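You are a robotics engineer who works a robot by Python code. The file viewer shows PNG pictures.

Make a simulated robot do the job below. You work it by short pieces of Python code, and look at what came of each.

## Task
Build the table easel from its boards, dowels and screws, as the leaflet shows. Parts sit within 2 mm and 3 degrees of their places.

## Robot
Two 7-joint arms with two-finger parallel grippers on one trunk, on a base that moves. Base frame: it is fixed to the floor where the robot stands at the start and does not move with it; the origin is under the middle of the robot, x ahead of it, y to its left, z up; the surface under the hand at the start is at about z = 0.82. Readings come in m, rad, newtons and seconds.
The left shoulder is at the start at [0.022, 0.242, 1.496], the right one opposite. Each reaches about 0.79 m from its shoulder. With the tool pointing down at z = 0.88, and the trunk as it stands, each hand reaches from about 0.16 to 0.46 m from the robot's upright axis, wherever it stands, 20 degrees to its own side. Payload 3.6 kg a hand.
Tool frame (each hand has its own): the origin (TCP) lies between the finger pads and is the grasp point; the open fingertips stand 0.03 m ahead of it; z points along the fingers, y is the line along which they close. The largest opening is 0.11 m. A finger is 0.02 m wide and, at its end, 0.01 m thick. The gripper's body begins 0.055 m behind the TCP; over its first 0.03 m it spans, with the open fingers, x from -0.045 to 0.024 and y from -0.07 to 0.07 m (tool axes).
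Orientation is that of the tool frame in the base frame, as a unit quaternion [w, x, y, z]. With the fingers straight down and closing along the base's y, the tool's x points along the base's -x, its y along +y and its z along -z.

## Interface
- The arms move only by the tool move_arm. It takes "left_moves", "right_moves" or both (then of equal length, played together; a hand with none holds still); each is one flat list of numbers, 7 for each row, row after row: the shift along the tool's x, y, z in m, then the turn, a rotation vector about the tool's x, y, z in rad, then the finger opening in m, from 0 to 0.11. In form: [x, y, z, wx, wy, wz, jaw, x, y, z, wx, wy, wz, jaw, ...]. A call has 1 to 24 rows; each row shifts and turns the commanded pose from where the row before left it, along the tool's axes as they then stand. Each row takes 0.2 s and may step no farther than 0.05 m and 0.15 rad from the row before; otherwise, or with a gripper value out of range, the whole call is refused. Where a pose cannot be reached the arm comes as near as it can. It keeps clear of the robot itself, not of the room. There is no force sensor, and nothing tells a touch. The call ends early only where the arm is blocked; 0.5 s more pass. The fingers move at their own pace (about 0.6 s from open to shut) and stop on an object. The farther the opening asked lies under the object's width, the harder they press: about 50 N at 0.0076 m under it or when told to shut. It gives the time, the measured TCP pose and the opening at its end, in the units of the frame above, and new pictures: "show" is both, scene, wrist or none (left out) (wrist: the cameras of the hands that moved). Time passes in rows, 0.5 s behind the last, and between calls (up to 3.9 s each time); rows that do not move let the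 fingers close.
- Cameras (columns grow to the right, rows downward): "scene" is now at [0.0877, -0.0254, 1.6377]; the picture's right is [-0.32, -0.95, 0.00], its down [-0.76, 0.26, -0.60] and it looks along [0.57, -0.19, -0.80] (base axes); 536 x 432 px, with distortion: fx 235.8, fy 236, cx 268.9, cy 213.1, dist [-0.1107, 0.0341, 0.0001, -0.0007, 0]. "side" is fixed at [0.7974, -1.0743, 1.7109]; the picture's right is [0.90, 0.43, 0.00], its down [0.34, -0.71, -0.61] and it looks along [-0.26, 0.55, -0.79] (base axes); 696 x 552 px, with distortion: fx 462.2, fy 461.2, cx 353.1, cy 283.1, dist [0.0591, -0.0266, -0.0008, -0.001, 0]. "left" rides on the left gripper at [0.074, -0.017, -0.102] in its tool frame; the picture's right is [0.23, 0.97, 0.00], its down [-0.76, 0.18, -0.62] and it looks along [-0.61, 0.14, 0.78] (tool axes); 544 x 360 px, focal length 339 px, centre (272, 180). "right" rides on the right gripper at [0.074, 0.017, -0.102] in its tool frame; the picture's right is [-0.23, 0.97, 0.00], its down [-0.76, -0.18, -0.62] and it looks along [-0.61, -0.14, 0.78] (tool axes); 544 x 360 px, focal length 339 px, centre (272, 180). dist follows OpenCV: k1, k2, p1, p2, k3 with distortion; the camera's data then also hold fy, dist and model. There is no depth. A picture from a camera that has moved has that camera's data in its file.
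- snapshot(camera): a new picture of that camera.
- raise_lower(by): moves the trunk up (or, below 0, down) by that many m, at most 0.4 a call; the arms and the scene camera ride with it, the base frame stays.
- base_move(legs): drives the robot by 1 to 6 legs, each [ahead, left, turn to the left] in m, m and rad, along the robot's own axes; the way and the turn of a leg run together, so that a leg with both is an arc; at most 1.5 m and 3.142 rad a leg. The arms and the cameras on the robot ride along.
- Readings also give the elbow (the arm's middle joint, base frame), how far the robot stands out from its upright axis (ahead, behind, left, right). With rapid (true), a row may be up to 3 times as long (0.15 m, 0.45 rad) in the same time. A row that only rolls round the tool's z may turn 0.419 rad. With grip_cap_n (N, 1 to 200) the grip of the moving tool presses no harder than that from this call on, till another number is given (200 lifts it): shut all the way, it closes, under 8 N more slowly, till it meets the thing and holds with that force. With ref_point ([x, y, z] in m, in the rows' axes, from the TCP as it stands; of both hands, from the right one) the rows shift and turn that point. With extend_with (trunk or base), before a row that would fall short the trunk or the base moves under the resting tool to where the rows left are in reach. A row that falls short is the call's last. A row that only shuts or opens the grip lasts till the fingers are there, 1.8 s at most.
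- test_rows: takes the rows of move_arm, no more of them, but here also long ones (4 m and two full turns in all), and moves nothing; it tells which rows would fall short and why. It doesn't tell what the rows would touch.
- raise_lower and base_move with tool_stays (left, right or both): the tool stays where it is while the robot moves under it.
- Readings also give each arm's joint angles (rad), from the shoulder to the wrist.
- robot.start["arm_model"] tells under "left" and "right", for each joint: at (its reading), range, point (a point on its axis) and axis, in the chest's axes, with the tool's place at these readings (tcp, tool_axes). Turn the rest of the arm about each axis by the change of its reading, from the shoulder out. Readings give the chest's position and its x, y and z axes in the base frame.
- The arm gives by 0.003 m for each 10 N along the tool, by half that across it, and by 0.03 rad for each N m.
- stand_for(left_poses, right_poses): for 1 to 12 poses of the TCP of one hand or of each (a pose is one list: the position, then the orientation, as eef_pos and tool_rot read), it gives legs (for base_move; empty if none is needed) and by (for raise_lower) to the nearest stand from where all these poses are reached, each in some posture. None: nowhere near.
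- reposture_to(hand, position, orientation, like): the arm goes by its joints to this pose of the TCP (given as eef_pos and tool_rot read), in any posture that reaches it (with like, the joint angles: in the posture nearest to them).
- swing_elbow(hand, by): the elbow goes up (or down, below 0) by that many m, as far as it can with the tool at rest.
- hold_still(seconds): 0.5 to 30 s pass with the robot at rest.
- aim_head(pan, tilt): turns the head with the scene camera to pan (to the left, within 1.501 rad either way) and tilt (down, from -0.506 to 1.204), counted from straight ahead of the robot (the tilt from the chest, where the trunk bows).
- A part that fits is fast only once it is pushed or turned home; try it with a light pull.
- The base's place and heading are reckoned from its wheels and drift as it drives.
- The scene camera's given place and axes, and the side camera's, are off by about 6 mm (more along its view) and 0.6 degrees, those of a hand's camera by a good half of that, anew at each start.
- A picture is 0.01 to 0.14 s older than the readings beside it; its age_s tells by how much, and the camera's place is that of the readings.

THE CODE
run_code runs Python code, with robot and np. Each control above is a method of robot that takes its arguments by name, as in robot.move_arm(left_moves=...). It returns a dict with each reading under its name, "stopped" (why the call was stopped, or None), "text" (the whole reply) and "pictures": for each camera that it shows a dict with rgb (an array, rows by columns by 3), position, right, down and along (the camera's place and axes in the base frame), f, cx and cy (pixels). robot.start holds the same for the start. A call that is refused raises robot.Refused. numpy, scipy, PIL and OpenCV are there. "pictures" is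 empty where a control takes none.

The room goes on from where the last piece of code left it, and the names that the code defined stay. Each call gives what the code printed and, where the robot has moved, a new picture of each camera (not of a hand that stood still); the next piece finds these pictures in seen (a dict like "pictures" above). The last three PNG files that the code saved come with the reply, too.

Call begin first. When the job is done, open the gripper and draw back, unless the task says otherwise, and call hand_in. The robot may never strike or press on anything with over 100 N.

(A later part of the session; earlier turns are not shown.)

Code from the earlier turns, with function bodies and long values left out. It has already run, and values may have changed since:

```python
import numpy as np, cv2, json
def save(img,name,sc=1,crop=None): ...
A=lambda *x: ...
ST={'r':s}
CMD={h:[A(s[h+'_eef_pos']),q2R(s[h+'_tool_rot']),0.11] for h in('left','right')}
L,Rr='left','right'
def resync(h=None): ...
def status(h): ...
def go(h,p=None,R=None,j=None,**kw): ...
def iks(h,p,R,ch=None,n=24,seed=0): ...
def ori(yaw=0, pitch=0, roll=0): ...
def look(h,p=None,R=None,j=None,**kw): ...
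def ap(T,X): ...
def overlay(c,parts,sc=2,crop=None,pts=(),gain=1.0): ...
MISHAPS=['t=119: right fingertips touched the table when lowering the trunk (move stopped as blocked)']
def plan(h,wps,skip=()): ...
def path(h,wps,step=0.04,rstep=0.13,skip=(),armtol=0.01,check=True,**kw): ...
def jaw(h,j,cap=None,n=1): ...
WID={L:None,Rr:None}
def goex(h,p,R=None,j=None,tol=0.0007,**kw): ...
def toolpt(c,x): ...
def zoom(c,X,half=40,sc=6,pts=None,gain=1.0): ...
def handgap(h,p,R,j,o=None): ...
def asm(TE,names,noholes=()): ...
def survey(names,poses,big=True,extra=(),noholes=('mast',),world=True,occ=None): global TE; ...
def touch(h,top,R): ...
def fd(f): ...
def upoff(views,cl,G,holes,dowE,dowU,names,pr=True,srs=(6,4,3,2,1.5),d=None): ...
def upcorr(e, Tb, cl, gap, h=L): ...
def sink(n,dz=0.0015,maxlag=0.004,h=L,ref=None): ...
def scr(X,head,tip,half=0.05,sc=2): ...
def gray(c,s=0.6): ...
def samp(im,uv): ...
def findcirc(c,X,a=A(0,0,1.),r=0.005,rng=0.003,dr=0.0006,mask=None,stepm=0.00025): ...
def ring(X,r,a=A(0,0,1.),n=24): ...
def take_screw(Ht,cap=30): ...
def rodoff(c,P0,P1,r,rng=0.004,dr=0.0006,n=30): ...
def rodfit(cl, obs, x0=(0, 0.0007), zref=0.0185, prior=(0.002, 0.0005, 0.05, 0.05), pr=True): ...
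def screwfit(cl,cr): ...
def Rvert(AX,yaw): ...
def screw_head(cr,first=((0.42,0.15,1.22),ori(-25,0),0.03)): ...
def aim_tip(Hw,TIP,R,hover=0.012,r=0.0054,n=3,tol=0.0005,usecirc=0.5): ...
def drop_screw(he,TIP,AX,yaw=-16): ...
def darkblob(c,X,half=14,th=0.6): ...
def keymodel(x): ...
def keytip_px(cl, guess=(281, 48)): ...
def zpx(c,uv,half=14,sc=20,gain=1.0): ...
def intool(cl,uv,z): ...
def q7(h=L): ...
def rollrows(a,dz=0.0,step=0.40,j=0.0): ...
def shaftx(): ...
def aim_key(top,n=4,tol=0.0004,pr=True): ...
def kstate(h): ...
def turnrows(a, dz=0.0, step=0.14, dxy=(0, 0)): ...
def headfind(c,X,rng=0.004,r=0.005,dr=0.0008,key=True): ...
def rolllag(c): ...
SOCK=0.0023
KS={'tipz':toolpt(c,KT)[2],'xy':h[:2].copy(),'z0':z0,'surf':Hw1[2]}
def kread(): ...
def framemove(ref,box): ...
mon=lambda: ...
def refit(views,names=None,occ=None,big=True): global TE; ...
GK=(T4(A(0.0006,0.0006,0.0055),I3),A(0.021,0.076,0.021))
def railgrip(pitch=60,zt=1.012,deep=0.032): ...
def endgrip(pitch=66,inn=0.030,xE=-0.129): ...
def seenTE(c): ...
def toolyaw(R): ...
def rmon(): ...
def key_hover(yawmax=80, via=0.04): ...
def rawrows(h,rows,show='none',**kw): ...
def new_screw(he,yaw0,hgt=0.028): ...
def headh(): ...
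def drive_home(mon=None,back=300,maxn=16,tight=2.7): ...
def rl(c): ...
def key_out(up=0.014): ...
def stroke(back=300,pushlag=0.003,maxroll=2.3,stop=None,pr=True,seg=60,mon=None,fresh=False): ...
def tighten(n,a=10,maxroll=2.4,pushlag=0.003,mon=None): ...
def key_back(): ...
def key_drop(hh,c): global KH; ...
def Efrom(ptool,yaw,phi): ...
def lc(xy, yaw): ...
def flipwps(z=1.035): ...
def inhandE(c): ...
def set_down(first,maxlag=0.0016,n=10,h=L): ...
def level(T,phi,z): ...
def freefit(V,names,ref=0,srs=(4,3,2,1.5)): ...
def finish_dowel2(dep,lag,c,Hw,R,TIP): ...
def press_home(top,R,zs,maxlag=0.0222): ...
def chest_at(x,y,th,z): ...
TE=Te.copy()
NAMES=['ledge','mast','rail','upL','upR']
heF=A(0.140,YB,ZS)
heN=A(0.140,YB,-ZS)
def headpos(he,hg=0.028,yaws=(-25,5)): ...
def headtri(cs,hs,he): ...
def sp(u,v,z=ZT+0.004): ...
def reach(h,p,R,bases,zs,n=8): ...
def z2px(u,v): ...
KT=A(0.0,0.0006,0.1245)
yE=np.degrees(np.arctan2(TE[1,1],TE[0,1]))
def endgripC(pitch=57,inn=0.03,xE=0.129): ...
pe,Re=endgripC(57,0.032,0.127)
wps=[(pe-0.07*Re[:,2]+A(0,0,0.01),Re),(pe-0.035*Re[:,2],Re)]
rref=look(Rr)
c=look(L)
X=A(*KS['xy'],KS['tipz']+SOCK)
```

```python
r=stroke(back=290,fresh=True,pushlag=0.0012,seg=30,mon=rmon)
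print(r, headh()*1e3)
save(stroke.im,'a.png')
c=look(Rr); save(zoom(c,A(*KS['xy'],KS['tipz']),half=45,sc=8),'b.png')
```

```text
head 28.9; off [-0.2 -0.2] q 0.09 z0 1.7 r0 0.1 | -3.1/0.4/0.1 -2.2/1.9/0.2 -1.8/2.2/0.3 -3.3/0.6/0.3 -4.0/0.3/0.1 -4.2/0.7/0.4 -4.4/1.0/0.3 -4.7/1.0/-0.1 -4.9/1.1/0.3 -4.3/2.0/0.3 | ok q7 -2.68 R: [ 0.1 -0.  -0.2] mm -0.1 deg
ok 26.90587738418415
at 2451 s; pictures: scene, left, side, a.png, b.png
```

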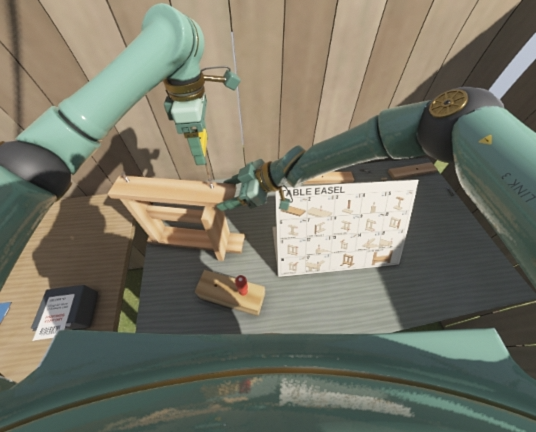

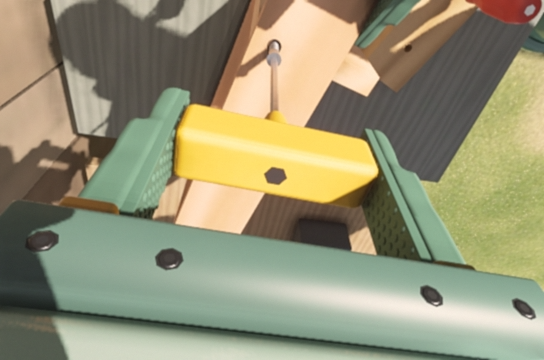

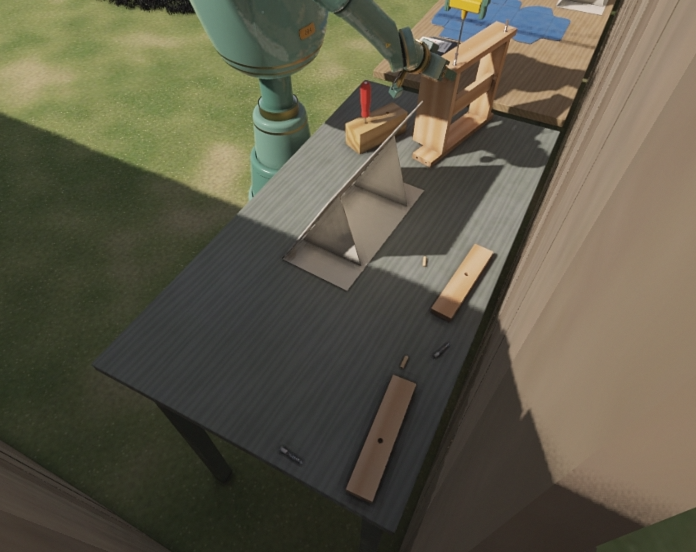

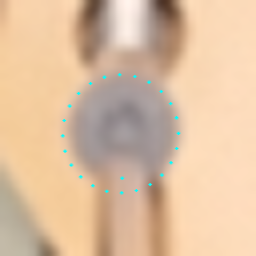

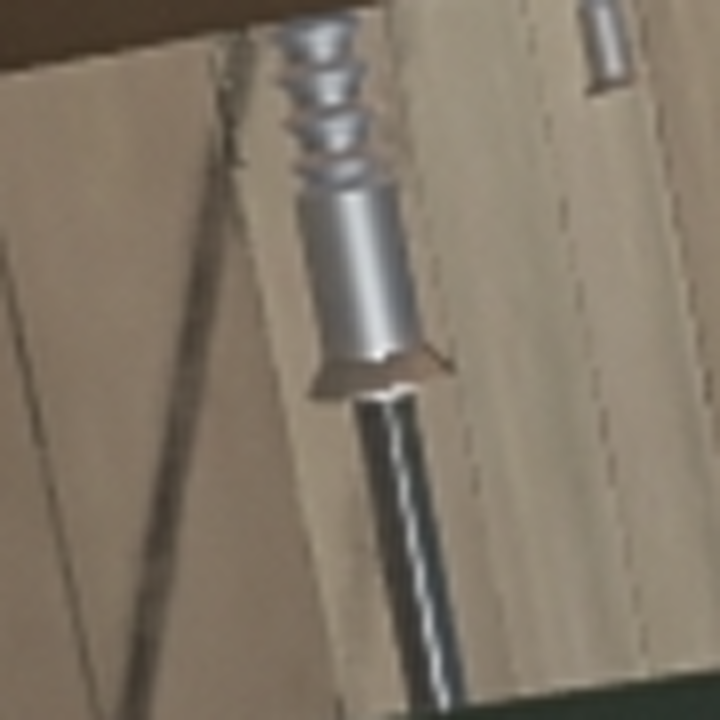

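```python
for i in range(4):
    r=stroke(mon=rmon)
    if r!='ok': break
print(r, headh()*1e3)
c=look(Rr); save(zoom(c,A(*KS['xy'],KS['tipz']),half=45,sc=8),'b.png')
```

```text
head 26.9; off [ 0.4 -0.4] q 0.09 z0 0.8 r0 0.2 | -2.0/3.3/0.3 -3.1/2.4/0.4 -3.6/2.6/0.4 -3.8/3.1/0.5 -4.6/2.7/0.2 -4.5/3.4/0.5 | ok q7 -2.67 R: [ 0.1 -0.  -0.2] mm -0.1 deg
head 24.7; off [-0.2  0.1] q 0.09 z0 0.7 r0 0.2 | -1.6/3.7/0.6 -2.1/3.2/0.7 -2.8/2.9/0.5 -3.0/3.2/0.8 -4.1/2.6/0.6 -4.4/2.9/0.5 | ok q7 -2.62 R: [ 0.   0.1 -0.4] mm -0.1 deg
head 22.6; off [-0.1 -0.2] q 0.09 z0 0.7 r0 -0.0 | -1.6/3.7/0.7 -3.2/2.1/0.9 -4.1/2.1/1.0 -4.1/2.9/0.9 -4.0/3.5/0.8 -5.9/1.9/0.8 | ok q7 -2.61 R: [-0.1  0.1 -0.2] mm -0.2 deg
head 19.0; off [ 0.1 -0.6] q 0.11 z0 -0.7 r0 0.1 | -3.2/2.1/0.8 -3.4/2.5/0.9 -2.5/4.1/1.1 -3.9/2.8/1.0 -3.7/3.5/1.1 -4.5/3.1/1.2 | ok q7 -2.57 R: [-0.1  0.1  0.1] mm -0.1 deg
ok 16.802071259745645
at 2525 s; pictures: scene, left, side, b.png
```

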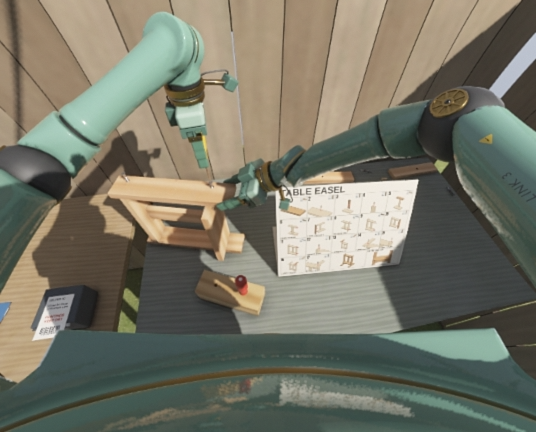

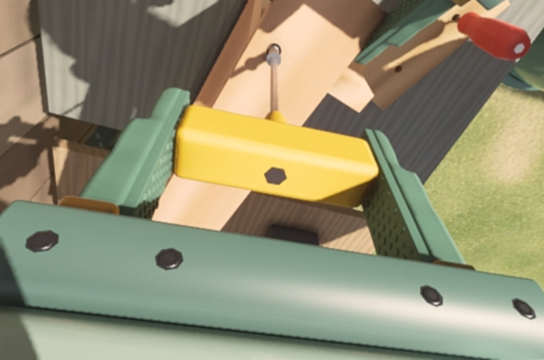

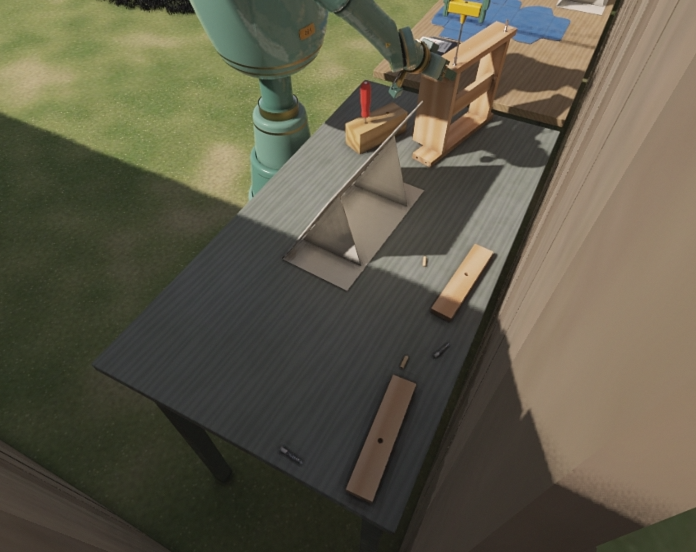

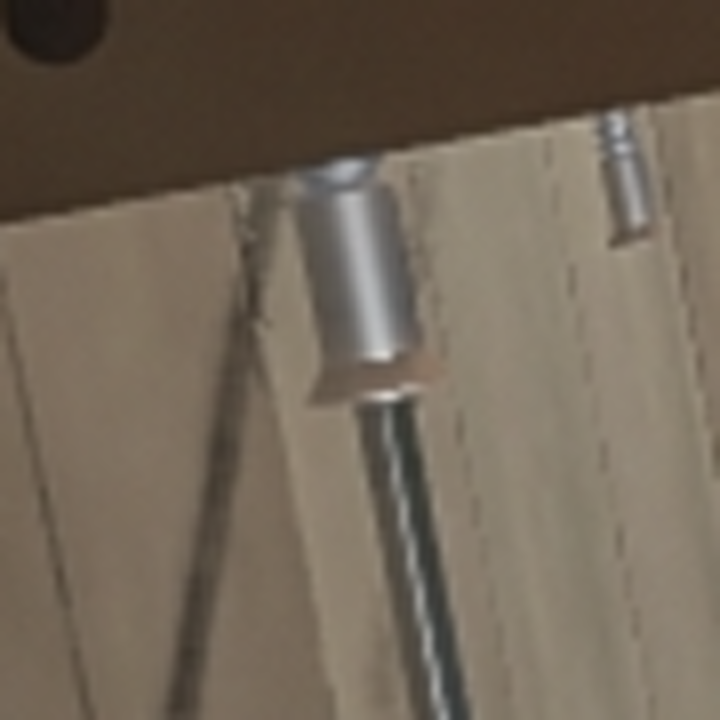

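```python
r=drive_home(mon=rmon,tight=2.9)
print(r, headh()*1e3)
c=look(L); save(zoom(c,A(*KS['xy'],KS['surf']),half=25,sc=12),'a.png')
```

```text
head 16.8; off [0.  0.4] q 0.10 z0 -2.0 r0 0.2 | -2.9/2.4/0.7 -3.0/2.9/0.4 -3.3/2.5/0.7 -4.0/2.6/0.6 -4.3/2.9/0.9 -4.4/3.3/0.8 | ok q7 -2.55 R: [-0.2  0.1 -0.2] mm 0.0 deg
head 14.7; off [-0.9  0.5] q 0.10 z0 -2.1 r0 0.1 | -3.3/2.0/0.9 -3.5/2.5/0.8 -2.9/3.8/1.2 -3.6/3.3/1.0 -4.9/2.4/1.3 -5.6/2.4/1.1 | ok q7 -2.51 R: [-0.2  0.1 -0.1] mm -0.3 deg
head 11.4; off [-0.1  0.5] q 0.11 z0 -3.0 r0 0.1 | -1.5/3.8/1.4 -1.9/3.4/1.4 -2.8/2.8/1.4 -3.6/2.6/1.8 -4.4/2.4/1.3 -4.8/2.8/1.6 | ok q7 -2.50 R: [-0.1  0.1  0. ] mm -0.5 deg
head 8.9; off [-0.  -0.5] q 0.12 z0 -2.0 r0 0.2 | -3.8/1.5/1.0 -2.3/3.9/0.9 -3.5/2.8/0.9 -4.1/2.8/1.0 -4.5/2.9/1.1 -5.3/2.6/1.1 | ok q7 -2.47 R: [ 1.6  1.2 -0.4] mm -0.7 deg
head 5.9; off [-0.2 -0.5] q 0.13 z0 -2.9 r0 0.2 | -2.6/2.7/1.8 -2.7/3.1/1.5 -2.4/3.8/1.6 -2.9/3.5/1.6 -3.9/2.8/1.8 -3.1/4.2/1.6 | ok q7 -2.45 R: [ 1.7  0.9 -0.8] mm -0.7 deg
head 5.1; off [0.3 0.3] q 0.13 z0 -3.2 r0 0.2 | -2.6/2.7/1.5 -2.7/3.1/1.6 -4.0/2.2/1.4 -5.3/1.7/1.8 -4.6/3.4/1.6 -4.9/3.5/1.9 | ok q7 -2.39 R: [ 1.7 -0.5 -1.2] mm -0.7 deg
head 2.5; off [-0.2  0.1] q 0.11 z0 -3.0 r0 0.2 | -3.0/2.3/1.6 -3.3/2.4/1.8 -3.3/2.8/1.7 -3.2/3.0/1.7 -3.6/2.7/1.7 -3.3/3.2/1.8 -2.9/3.6/1.9 -3.3/3.1/2.1 -3.4/3.0/1.9 -3.4/3.2/1.9 -3.6/3.0/1.8 -3.4/3.3/1.9 -3.4/3.3/1.7 -3.9/2.8/1.9 -4.1/2.8/1.8 -4.6/2.4/2.1 -3.8/3.6/1.9 -4.0/3.3/2.0 -4.2/3.0/1.9 -3.9/3.5/1.9 -4.3/2.9/1.9 -4.2/3.2/1.9 -5.5/1.9/1.9 -5.7/2.2/1.9 -4.9/3.5/1.9 | ok q7 -2.34 R: [ 1.7 -0.3 -1.2] mm -1.1 deg
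head -0.1; off [ 0.2 -0.3] q 0.08 z0 -2.5 r0 0.2 | -2.0/3.3/2.0 -2.2/3.1/3.4 | torque q7 2.09 R: [ 1.7  0.9 -0.4] mm -2.3 deg
torque -0.05909778996948667
at 2676 s; pictures: scene, left, side, a.png
```

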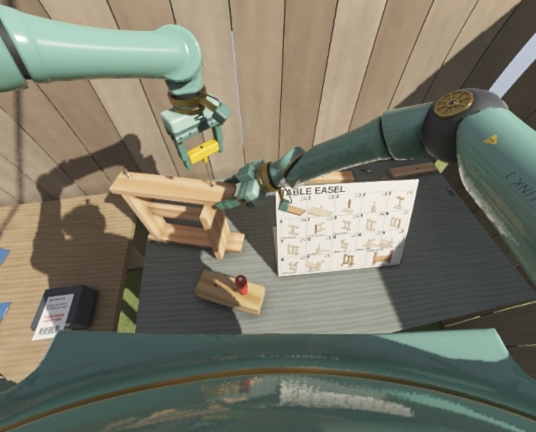

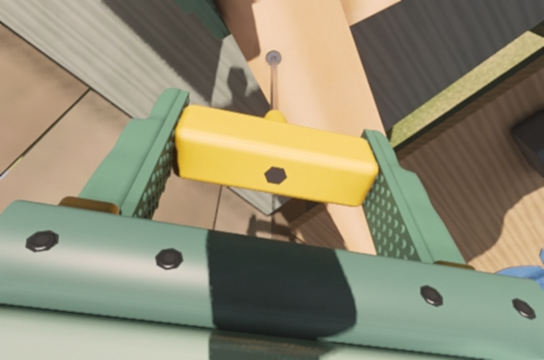

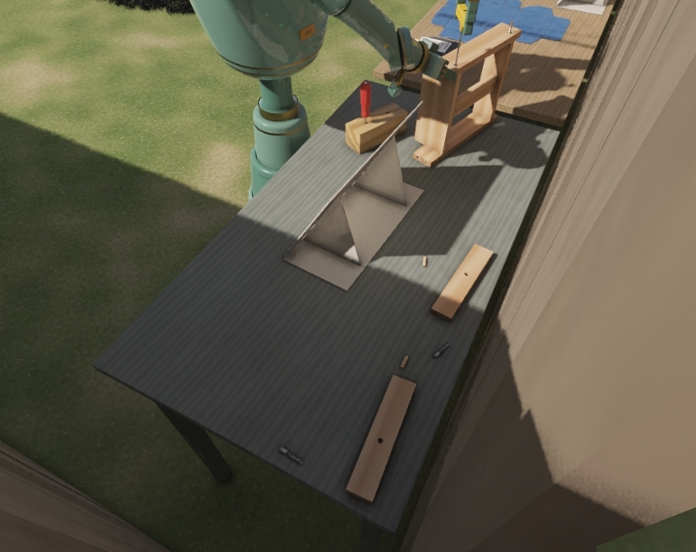

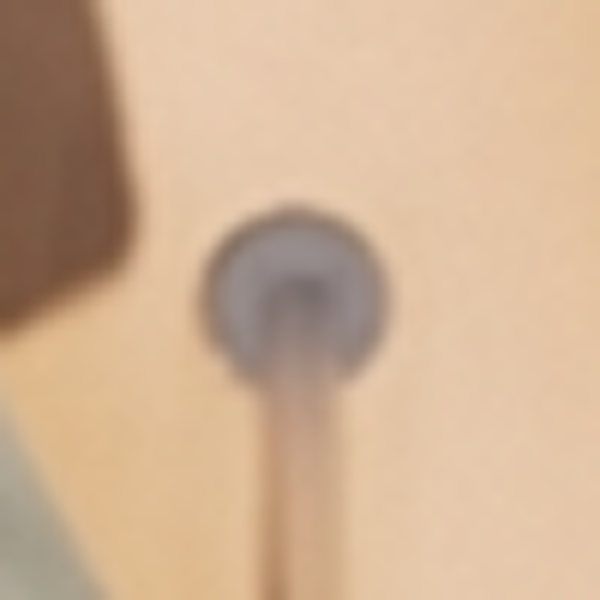

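```python
tighten(1,a=2,maxroll=3.8,mon=rmon)
rawrows(L,turnrows(np.radians(-4.0),step=0.05))
c=look(L); print('roll',rl(c),rmon())
key_out(0.05); resync(L)
c=look(L); print(rmon())
save(zoom(c,A(*KS['xy'],KS['surf']),half=25,sc=12),'a.png')
cr=look(Rr); Tn=seenTE(cr); print(np.degrees(np.arctan2(Tn[1,1],Tn[0,1])),Tn[:3,3])
```

```text
head -0.3 lag 2.8 roll 3.3 q7 2.05 w 0.0754 R: [ 2.   0.9 -0.4] mm -2.4 deg
roll 0.9782282350703378 R: [ 1.8  0.6 -0.4] mm -1.9 deg
R: [ 3.   0.5 -0.8] mm -0.4 deg
fit n 99 med px 0.19 in 0.88 x [ 2.98 -0.06 -1.55 -7.  ] sd [0.28 0.28 0.06 1.84]
-16.9162972038887 [0.5585 0.2416 0.96  ]
at 2681 s; pictures: scene, left, side, a.png
```

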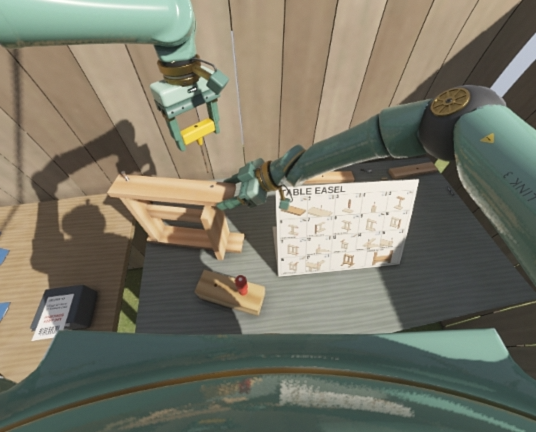

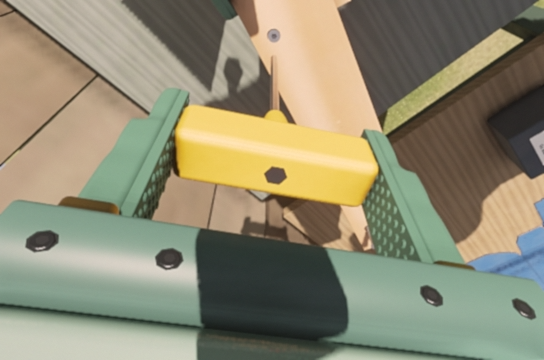

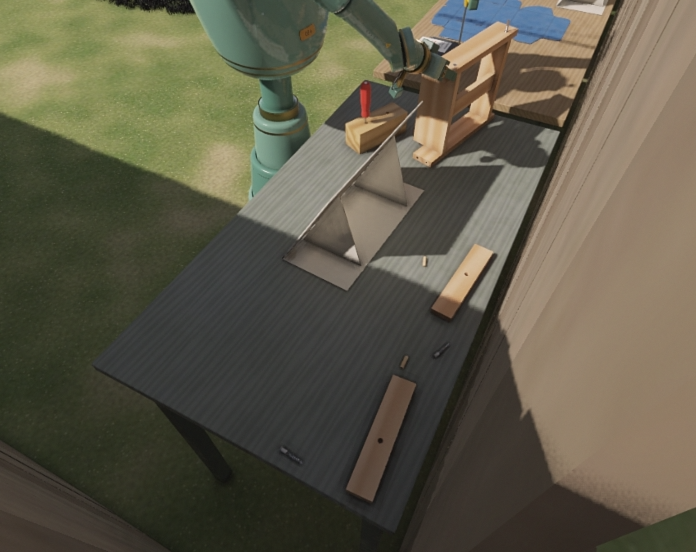

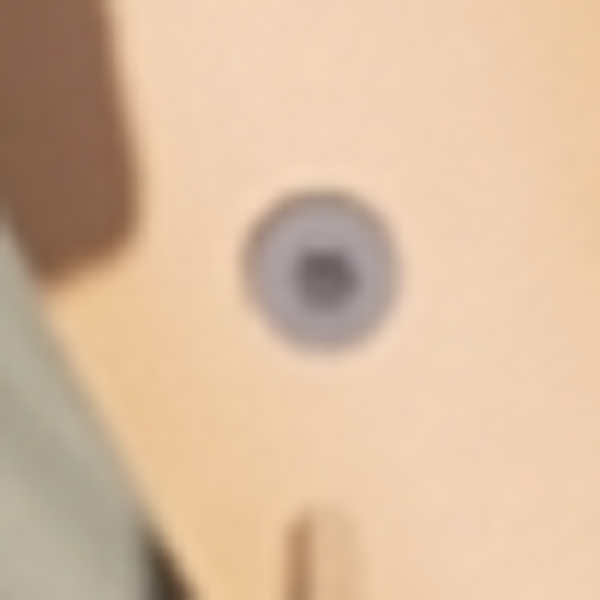

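```python
go(L,CMD[L][0]+A(0,0,0.025),quiet=True)
Ra=ori(20,0); Rb=ori(-20,0)
poses=[(A(0.53,0.20,1.30),Ra),(A(0.575,0.33,1.295),Rb),(A(0.575,0.39,1.295),ori(50,0))]
plan(L,poses)
V=survey(NAMES,poses,world=False,occ=GK)
print(TE, ap(TE,heF))
rref=look(Rr)
```

```text
hand {} arm {} q [ 2.05  0.94 -2.06  1.3   2.45 -1.87  1.93] True | every row is in reach
Traceback (most recent call last):
  File "code263", line 5, in <module>
    V=survey(NAMES,poses,world=False,occ=GK)
  File "code107", line 45, in survey
    oc=[OBS['red'],OBS['key'],OBS['holder']]
                   ~~~^^^^^^^
KeyError: 'key'
at 2688 s; pictures: scene, left, side
```

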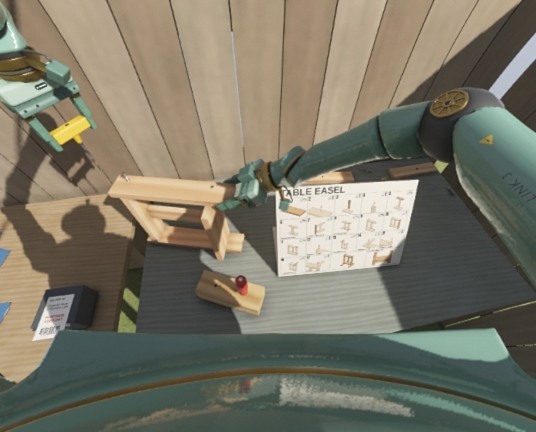

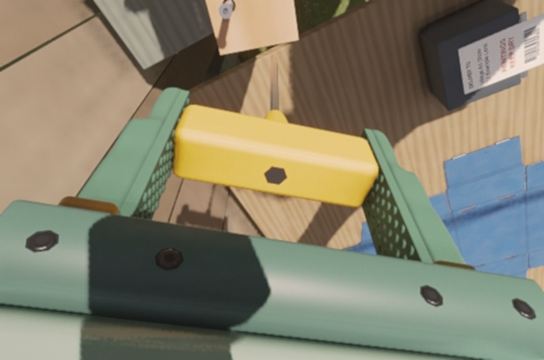

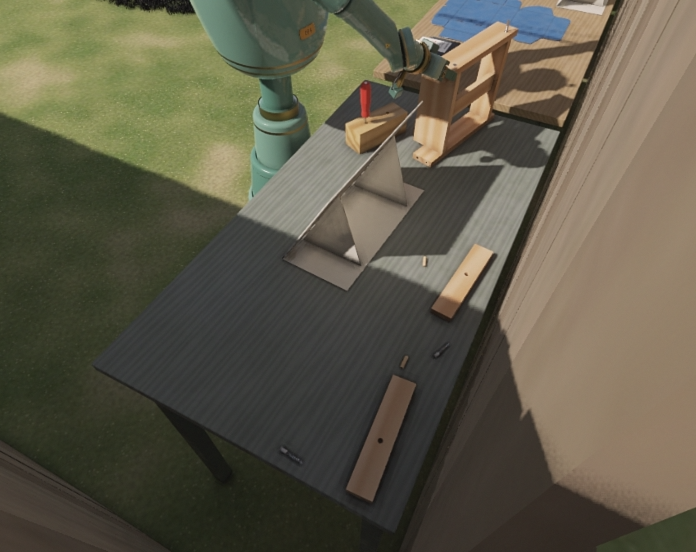

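```python
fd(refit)
V=[look(L,A(0.585,0.355,1.295),ori(50,0)),look(L,A(0.575,0.33,1.295),Rb),look(L,A(0.55,0.27,1.30),Ra)]
r=refit(V,NAMES,occ=GK)
print(TE, ap(TE,heF))
rref=look(Rr)
```

```text
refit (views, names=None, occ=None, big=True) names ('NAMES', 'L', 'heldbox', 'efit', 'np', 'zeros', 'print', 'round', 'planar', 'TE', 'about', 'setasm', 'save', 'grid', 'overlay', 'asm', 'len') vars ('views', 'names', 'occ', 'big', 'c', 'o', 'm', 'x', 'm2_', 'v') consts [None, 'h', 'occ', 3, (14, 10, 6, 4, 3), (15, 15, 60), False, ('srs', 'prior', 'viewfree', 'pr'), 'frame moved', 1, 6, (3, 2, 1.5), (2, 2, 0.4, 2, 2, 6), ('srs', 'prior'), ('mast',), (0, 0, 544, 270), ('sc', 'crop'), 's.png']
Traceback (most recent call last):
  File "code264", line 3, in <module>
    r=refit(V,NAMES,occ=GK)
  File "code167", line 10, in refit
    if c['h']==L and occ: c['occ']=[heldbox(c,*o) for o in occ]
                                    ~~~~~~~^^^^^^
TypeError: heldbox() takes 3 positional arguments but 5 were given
at 2695 s; pictures: scene, left, side
```

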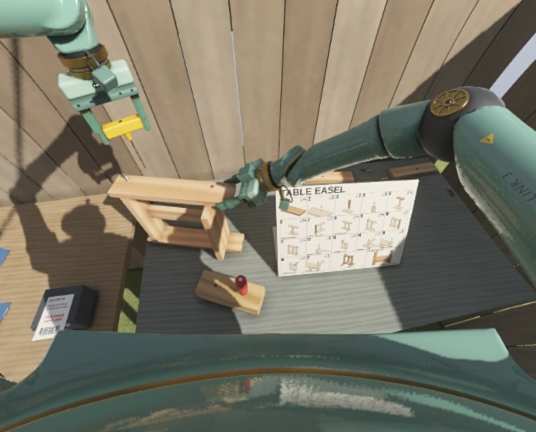

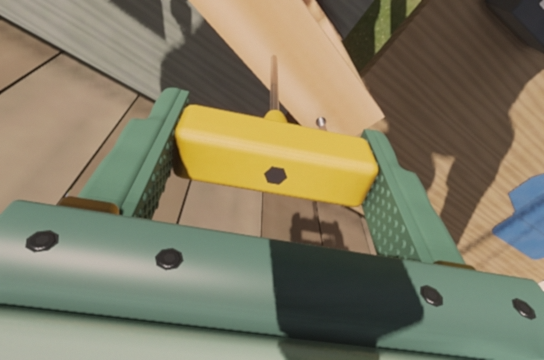

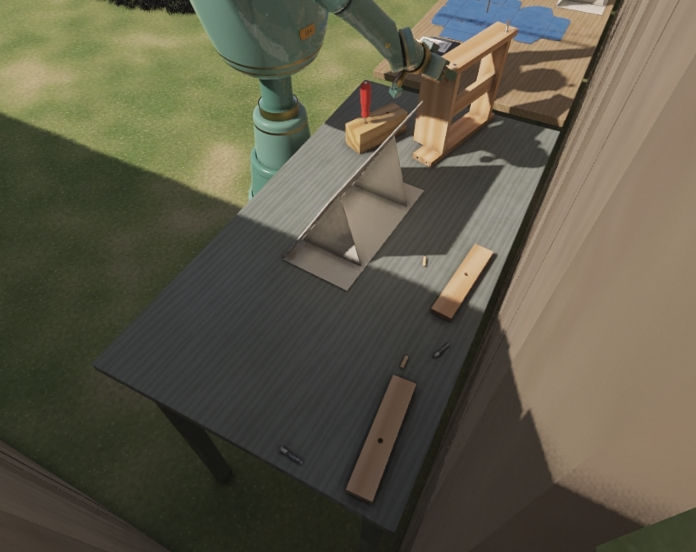

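```python
r=refit(V,NAMES,occ=[GK])
print(TE, ap(TE,heF))
rref=look(Rr)
new_screw(heF,78,hgt=0.0289)
go(L,A(0.58,0.33,1.30),ori(50,0),quiet=True)
key_hover(80)
c=look(L)
X=A(*KS['xy'],KS['tipz']+SOCK)
save(zoom(c,X,half=25,sc=12,pts=np.vstack([ring(X,0.005),toolpt(c,KT)])),'a.png')
```

```text
frame moved [ 2.8  0.3 -5.2]
fit n 256 med px 0.22 in 0.84 x [-0.3  -0.04  0.43  1.45  0.4  -0.11] sd [0.43 0.4  0.36 1.85 1.78 1.56]
[[ 0.0012  0.9572  0.2893  0.558 ]
 [ 0.0002 -0.2893  0.9572  0.2419]
 [ 1.     -0.0011 -0.0006  0.962 ]
 [ 0.      0.      0.      1.    ]] [0.5993 0.3573 1.1019]
start yaw 78.0 q7 2.38
at 2701 s; pictures: scene, left, side, s.png, a.png
```

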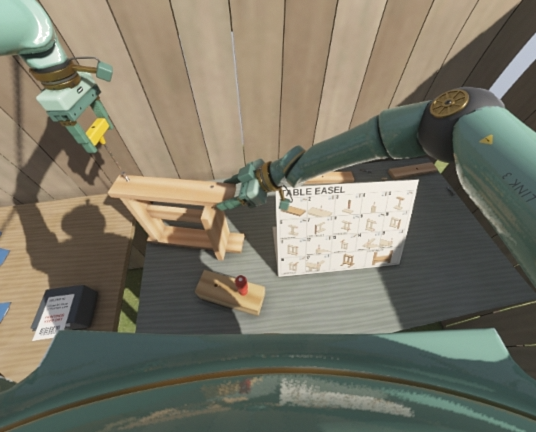

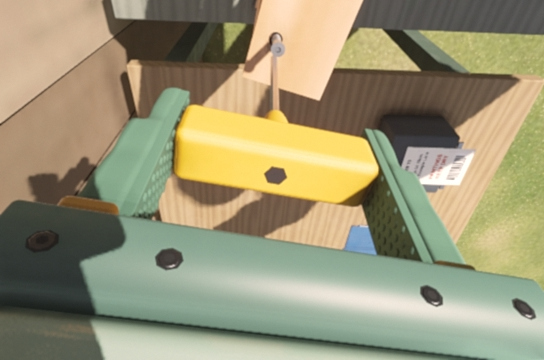

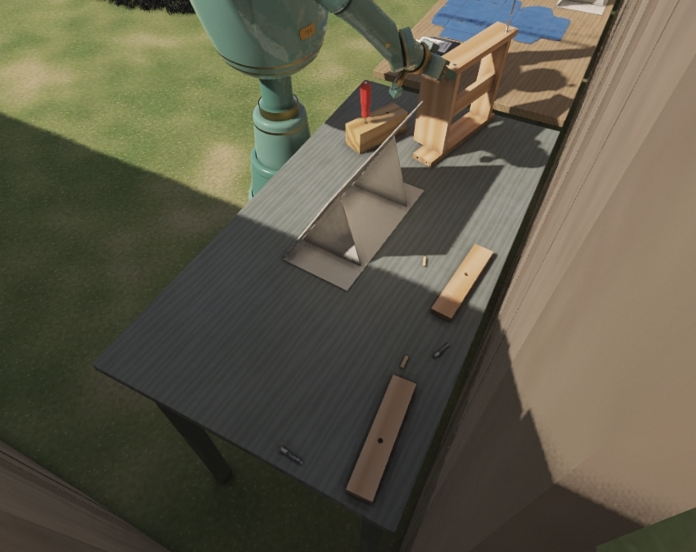

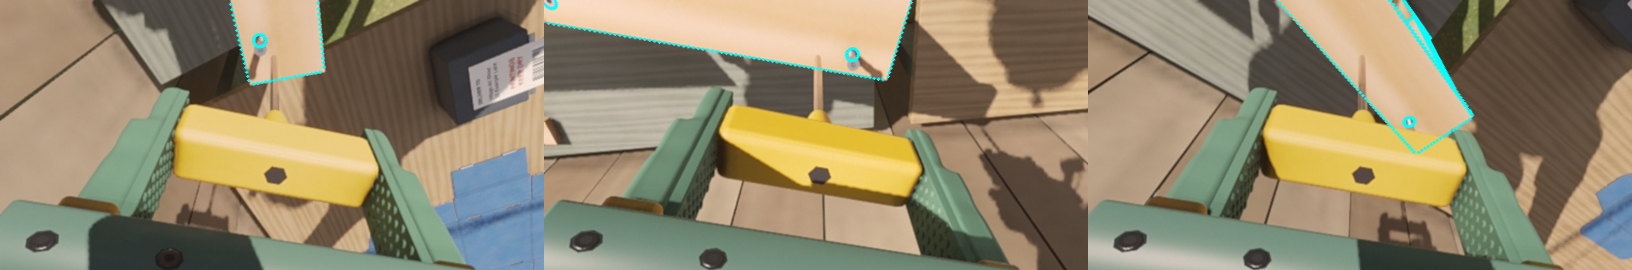

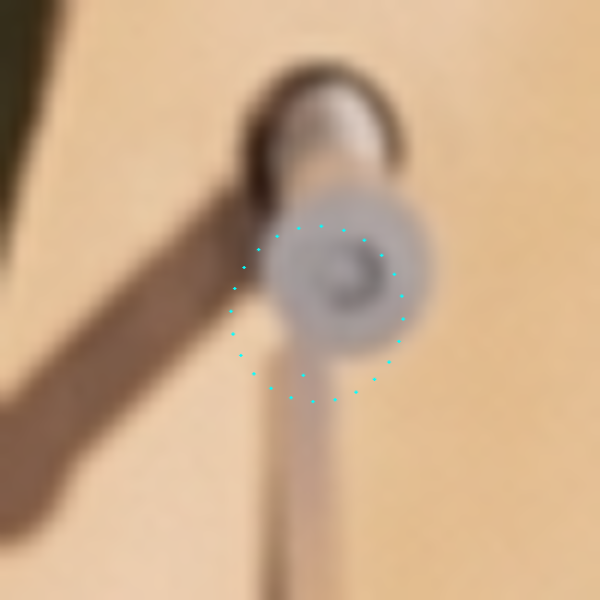

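```python
hh=headfind(c,X,rng=0.005); print((hh-X)*1e3, headfind.q)
KS['xy']=hh[:2].copy()
r=stroke(back=290,fresh=True,pushlag=0.0012,seg=30,mon=rmon)
print(r, headh()*1e3, KS['xy']-ap(TE,heF)[:2])
save(stroke.im,'a.png')
c=look(Rr); save(zoom(c,A(*KS['xy'],KS['tipz']),half=25,sc=14),'b.png')
```

```text
[-1.5 -2.   0. ] 0.12342797
head 28.9; off [-0.3 -0.3] q 0.13 z0 0.3 r0 -0.1 | -2.7/0.8/0.1 -2.8/1.1/0.4 -2.4/1.8/0.2 -4.0/0.2/0.1 -4.2/0.7/0.4 -4.9/0.5/0.3 -4.9/0.9/0.3 -5.2/1.0/0.3 -4.0/2.6/0.1 -4.2/2.0/0.2 | ok q7 -2.88 R: [-0.1  0.   0. ] mm -0.0 deg
ok 26.950338734550215 [-0.0011 -0.0016]
at 2720 s; pictures: scene, left, side, a.png, b.png
```

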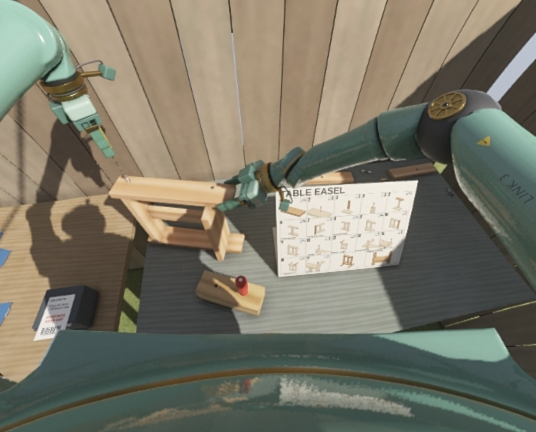

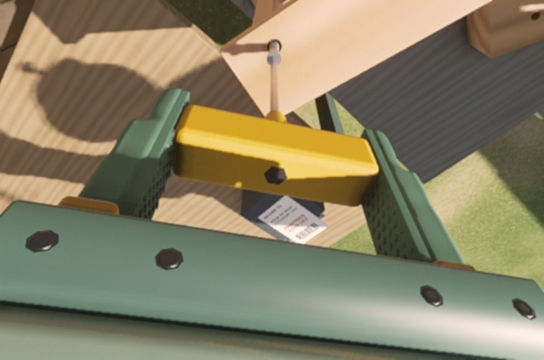

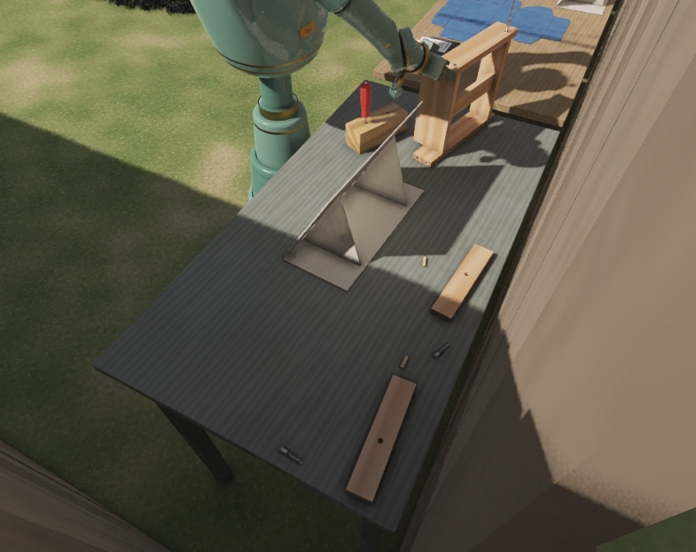

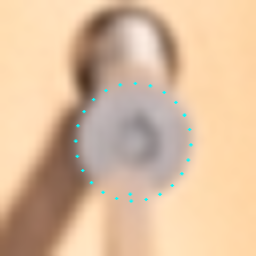

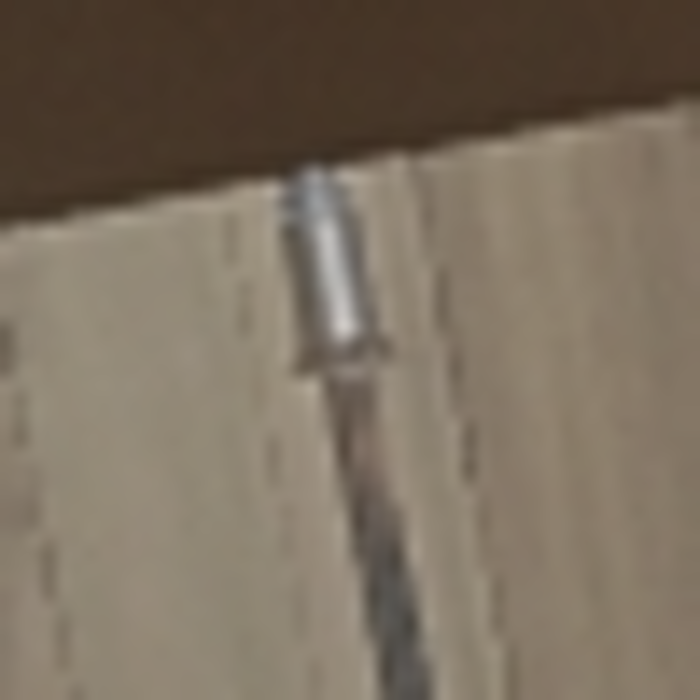

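```python
r=drive_home(mon=rmon,tight=2.9)
print(r, headh()*1e3)
c=look(L); save(zoom(c,A(*KS['xy'],KS['surf']),half=25,sc=12),'a.png')
```

```text
head 27.0; off [ 0.5 -0.2] q 0.13 z0 -0.2 r0 -0.4 | -3.1/2.2/0.7 -4.3/1.7/0.5 -4.7/2.2/0.7 -4.3/3.5/0.7 -5.7/2.4/0.6 -5.4/3.4/0.8 | ok q7 -2.90 R: [-0.6  0.2  0.3] mm 0.0 deg
head 23.8; off [-0.3  0.1] q 0.13 z0 -0.3 r0 -0.0 | -2.5/2.8/0.6 -3.0/2.7/0.4 -3.9/2.4/0.6 -3.9/3.1/0.7 -5.1/2.4/0.6 -5.5/2.7/0.5 | ok q7 -2.85 R: [-0.3  0.9  0.1] mm -0.1 deg
head 20.6; off [-0.2 -0.3] q 0.13 z0 -1.2 r0 -0.0 | -1.6/3.7/0.6 -2.7/2.6/0.4 -2.8/3.2/0.5 -2.8/3.6/0.8 -3.8/2.8/0.6 -4.6/2.6/0.7 | ok q7 -2.82 R: [-0.9  0.8 -0.1] mm 0.0 deg
head 18.3; off [ 0.2 -0.3] q 0.14 z0 -0.3 r0 -0.1 | -2.9/2.4/0.4 -3.3/2.5/0.5 -3.0/3.6/0.5 -4.2/2.6/0.5 -3.8/3.6/0.6 -5.2/2.4/0.5 | ok q7 -2.82 R: [-0.8  0.1  0.2] mm -0.3 deg
head 15.4; off [0.4 0.2] q 0.15 z0 -2.1 r0 -0.2 | -0.6/4.7/0.7 -1.0/4.1/1.0 -3.0/2.2/1.0 -2.2/3.7/1.1 -2.8/3.4/1.2 -3.6/2.9/1.0 | ok q7 -2.79 R: [-1.5  1.5 -0.5] mm -0.1 deg
head 14.0; off [0.3 1.1] q 0.14 z0 -2.7 r0 -0.1 | -2.7/2.6/1.3 -3.2/2.6/1.2 -3.9/2.5/1.2 -3.3/3.8/1.1 -4.2/3.1/1.1 -4.3/3.5/1.5 | ok q7 -2.73 R: [-2.3  0.4 -0.3] mm -0.2 deg
head 12.0; off [-0.2 -0.1] q 0.15 z0 -4.2 r0 -0.1 | -2.8/2.5/1.1 -3.3/2.5/1.1 -4.5/2.0/0.9 -5.3/2.1/0.9 -5.7/2.6/0.9 -4.8/4.1/1.1 | ok q7 -2.70 R: [-1.   0.3 -0.1] mm -0.3 deg
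head 9.5; off [0.7 0.5] q 0.15 z0 -3.6 r0 -0.1 | -0.2/5.1/0.1 -0.0/5.3/0.1 0.1/5.4/0.0 0.1/5.4/-0.1 0.4/5.7/-0.0 -2.9/2.4/-0.3 | missed q7 -2.67 R: [-1.   0.7  1.2] mm 0.0 deg
head 9.5; off [0.1 0.2] q 0.15 z0 -3.2 r0 -0.2 | -2.1/3.2/1.3 -2.3/3.2/1.7 -2.7/3.2/1.1 -3.3/3.0/1.3 -4.7/2.2/1.2 -4.9/2.7/1.7 | ok q7 -2.63 R: [-1.5  0.4 -0.9] mm -0.4 deg
head 6.9; off [-0.1  0.1] q 0.15 z0 -4.1 r0 -0.2 | -1.8/3.5/1.4 -2.0/3.4/1.7 -3.0/2.7/1.7 -3.6/2.7/1.4 -4.4/2.6/1.7 -5.1/2.6/1.8 | ok q7 -2.56 R: [-1.5  0.4 -0.8] mm -0.3 deg
head 4.1; off [-0.1  0.6] q 0.16 z0 -4.7 r0 -0.1 | -0.0/5.3/0.0 1.2/6.5/0.1 0.6/5.9/0.3 1.3/6.6/0.1 1.3/6.6/-0.0 -2.0/3.3/1.6 | ok q7 -2.54 R: [-1.6  0.2 -0.8] mm 0.0 deg
head 4.1; off [ 0.2 -0.4] q 0.16 z0 -4.7 r0 -0.1 | -1.9/3.4/1.7 -2.1/3.3/1.4 -3.5/2.3/1.6 -3.0/3.6/1.6 -4.0/2.8/1.9 -5.0/2.4/1.7 | ok q7 -2.50 R: [-1.6  0.4 -0.8] mm -0.4 deg
head 1.4; off [ 0.3 -0.3] q 0.13 z0 -5.2 r0 -0.1 | 0.1/5.4/-0.1 1.4/6.7/-0.0 0.9/6.2/-0.1 0.8/6.1/-0.1 0.1/5.4/0.3 -0.1/5.2/0.0 -0.4/4.9/0.2 1.4/6.7/-0.0 0.7/6.0/0.3 1.3/6.6/-0.0 0.0/5.3/-0.1 0.0/5.3/0.0 1.3/6.6/-0.1 1.2/6.5/0.0 1.3/6.6/0.3 1.3/6.6/-0.1 1.3/6.6/0.2 1.1/6.4/-0.1 0.3/5.6/0.3 0.5/5.8/-0.1 0.5/5.8/-0.1 0.2/5.5/0.2 0.2/5.5/-0.1 0.1/5.4/-0.0 0.1/5.4/0.1 | missed q7 -2.48 R: [-0.7 -0.3  1.3] mm -0.3 deg
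head 1.4; off [ 0.5 -0. ] q 0.12 z0 -6.6 r0 -0.4 | -2.0/3.3/2.1 -1.9/3.3/2.3 -2.1/3.1/2.1 -2.0/3.3/2.0 -1.6/3.6/2.6 -1.8/3.3/2.4 -3.1/2.0/2.4 -2.6/3.0/2.4 -3.3/2.4/2.1 -3.6/2.4/1.9 -3.7/2.6/2.1 -3.7/2.9/2.3 -4.0/2.8/2.4 -3.3/3.6/2.4 -3.2/3.6/2.1 -3.3/3.3/2.3 -3.6/3.0/2.3 -4.1/2.6/2.1 -4.0/2.9/2.3 -4.2/2.9/2.7 -4.4/2.8/2.2 -3.8/3.6/2.1 -4.0/3.2/2.4 -3.8/3.4/3.6 | torque q7 -2.25 R: [-1.4  0.3 -0.1] mm -0.4 deg
torque -0.11308524623587779
at 3000 s; pictures: scene, left, side, a.png
```

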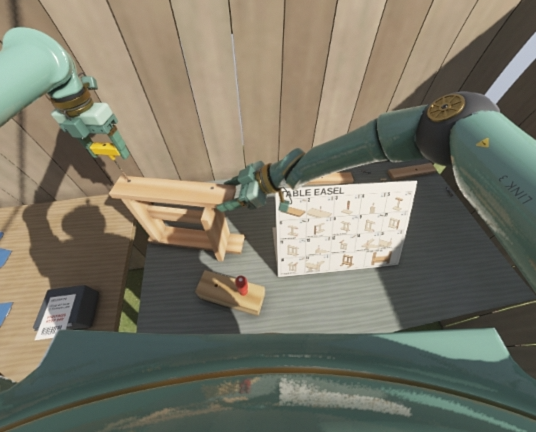

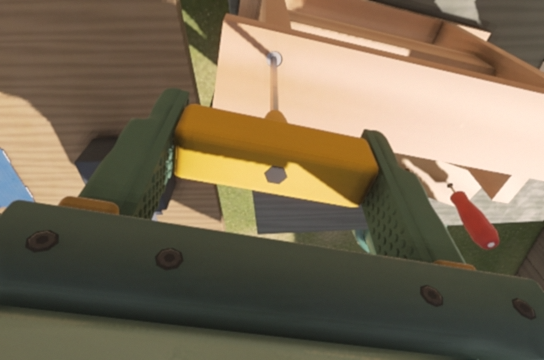

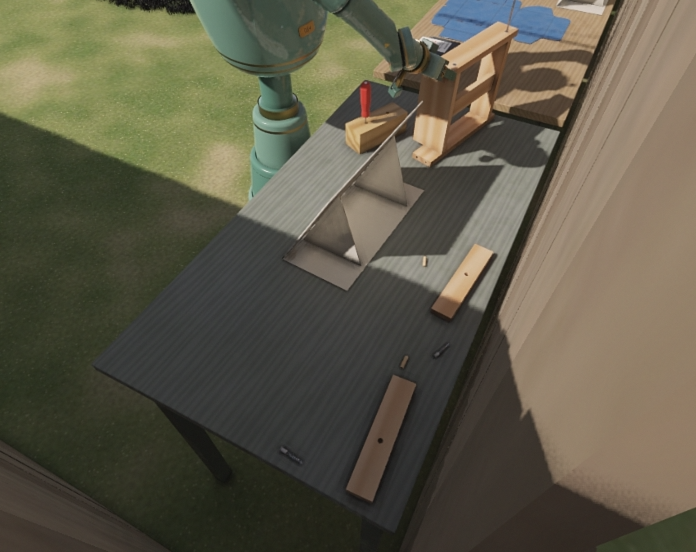

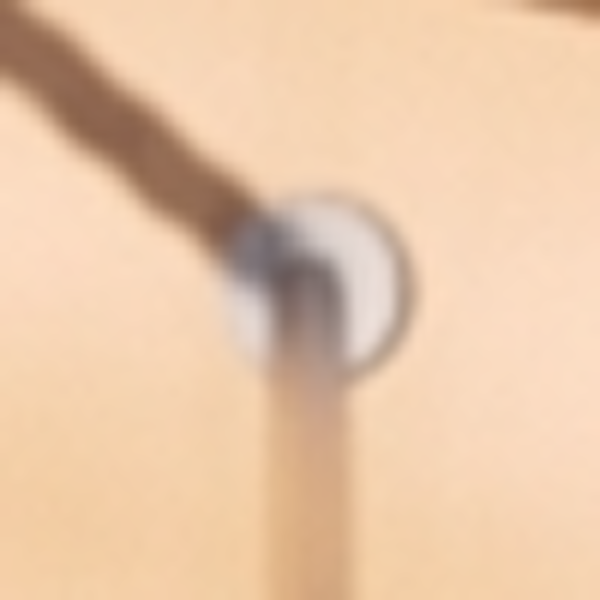

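```python
MISHAPS.append('t~2850-2970: key rode on the right rail-end screw head for three strokes before entering; then seated')
rawrows(L,turnrows(np.radians(-3.2),step=0.05))
c=look(L); print('roll',rl(c),rmon())
key_out(0.05); resync(L)
c=look(L); print(rmon())
save(zoom(c,A(*KS['xy'],KS['surf']),half=25,sc=12),'a.png')
status(L)
```

```text
roll 0.9069225656115574 R: [-1.3  0.3 -0.1] mm -0.3 deg
R: [ 0.7 -0.5  1. ] mm 0.1 deg
left t 3003.4 p [0.5991 0.3603 1.275 ] err mm [-1.3032  0.0402  0.5   ] rot deg [ 0.09 -0.13 -0.  ] w 0.0754 q [ 1.52  0.86 -1.27  1.2   2.22 -2.22 -2.12]
at 3004 s; pictures: scene, left, side, a.png
```

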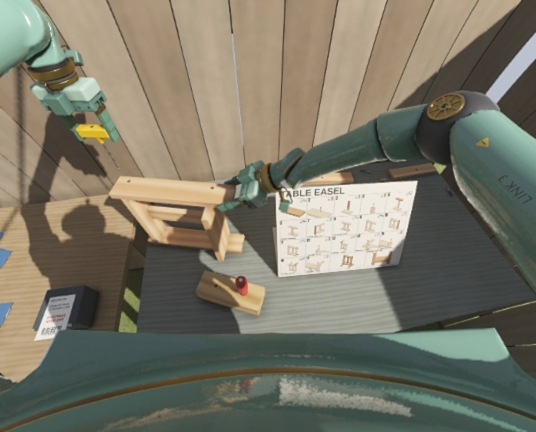

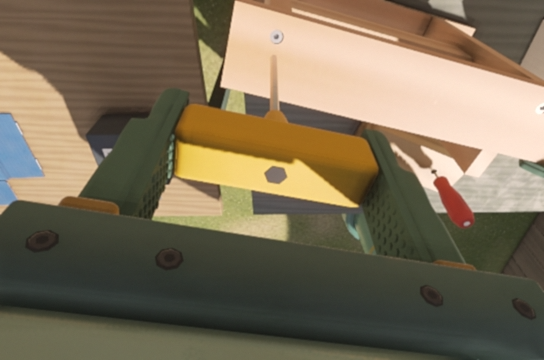

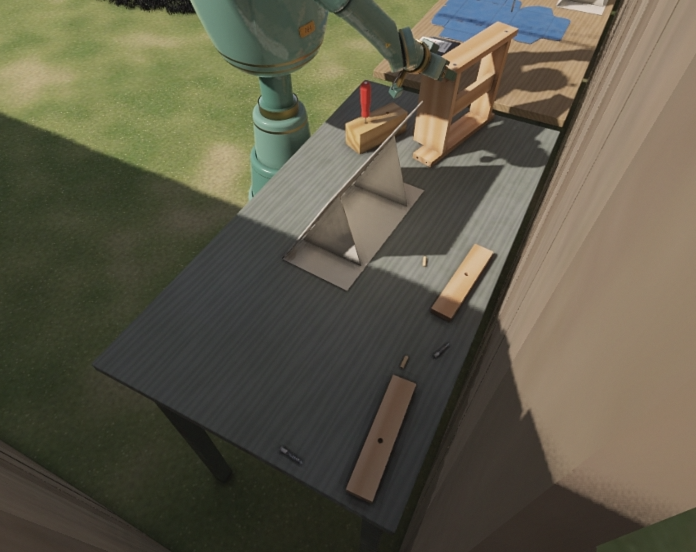

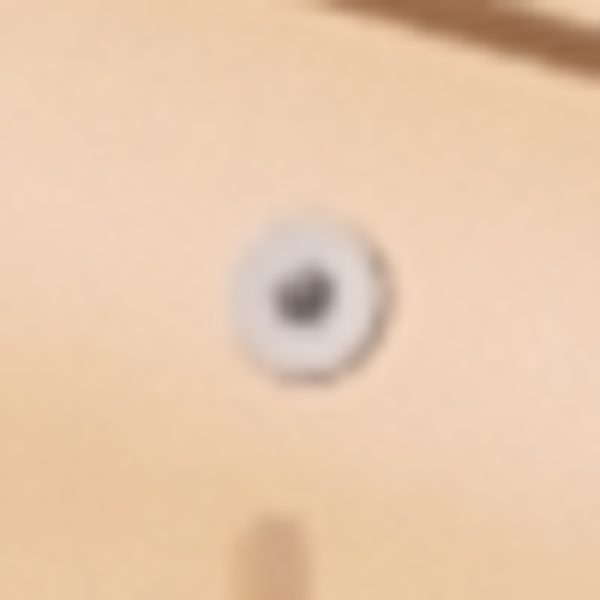

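```python
jaw(Rr,0.11); WID[Rr]=0
path(Rr,[(pe-0.035*Re[:,2],Re),(pe-0.07*Re[:,2]+A(0,0,0.01),Re),(A(0.32,-0.12,1.12),ori(58,45))],quiet=True)
print(toolyaw(CMD[L][1]))
go(L,CMD[L][0]+A(-0.06,-0.05,0.01),ori(-130,0),quiet=True)
hh,c=key_back()
save(key_back.im,'a.png')
```

```text
164.31539559532132
hole [0.3391 0.1631 0.891 ] off [-0.8  1.7  0. ]
hole [0.3379 0.162  0.891 ] off [-0.1 -0.1  0. ]
at 3015 s; pictures: scene, right, left, side, a.png
```

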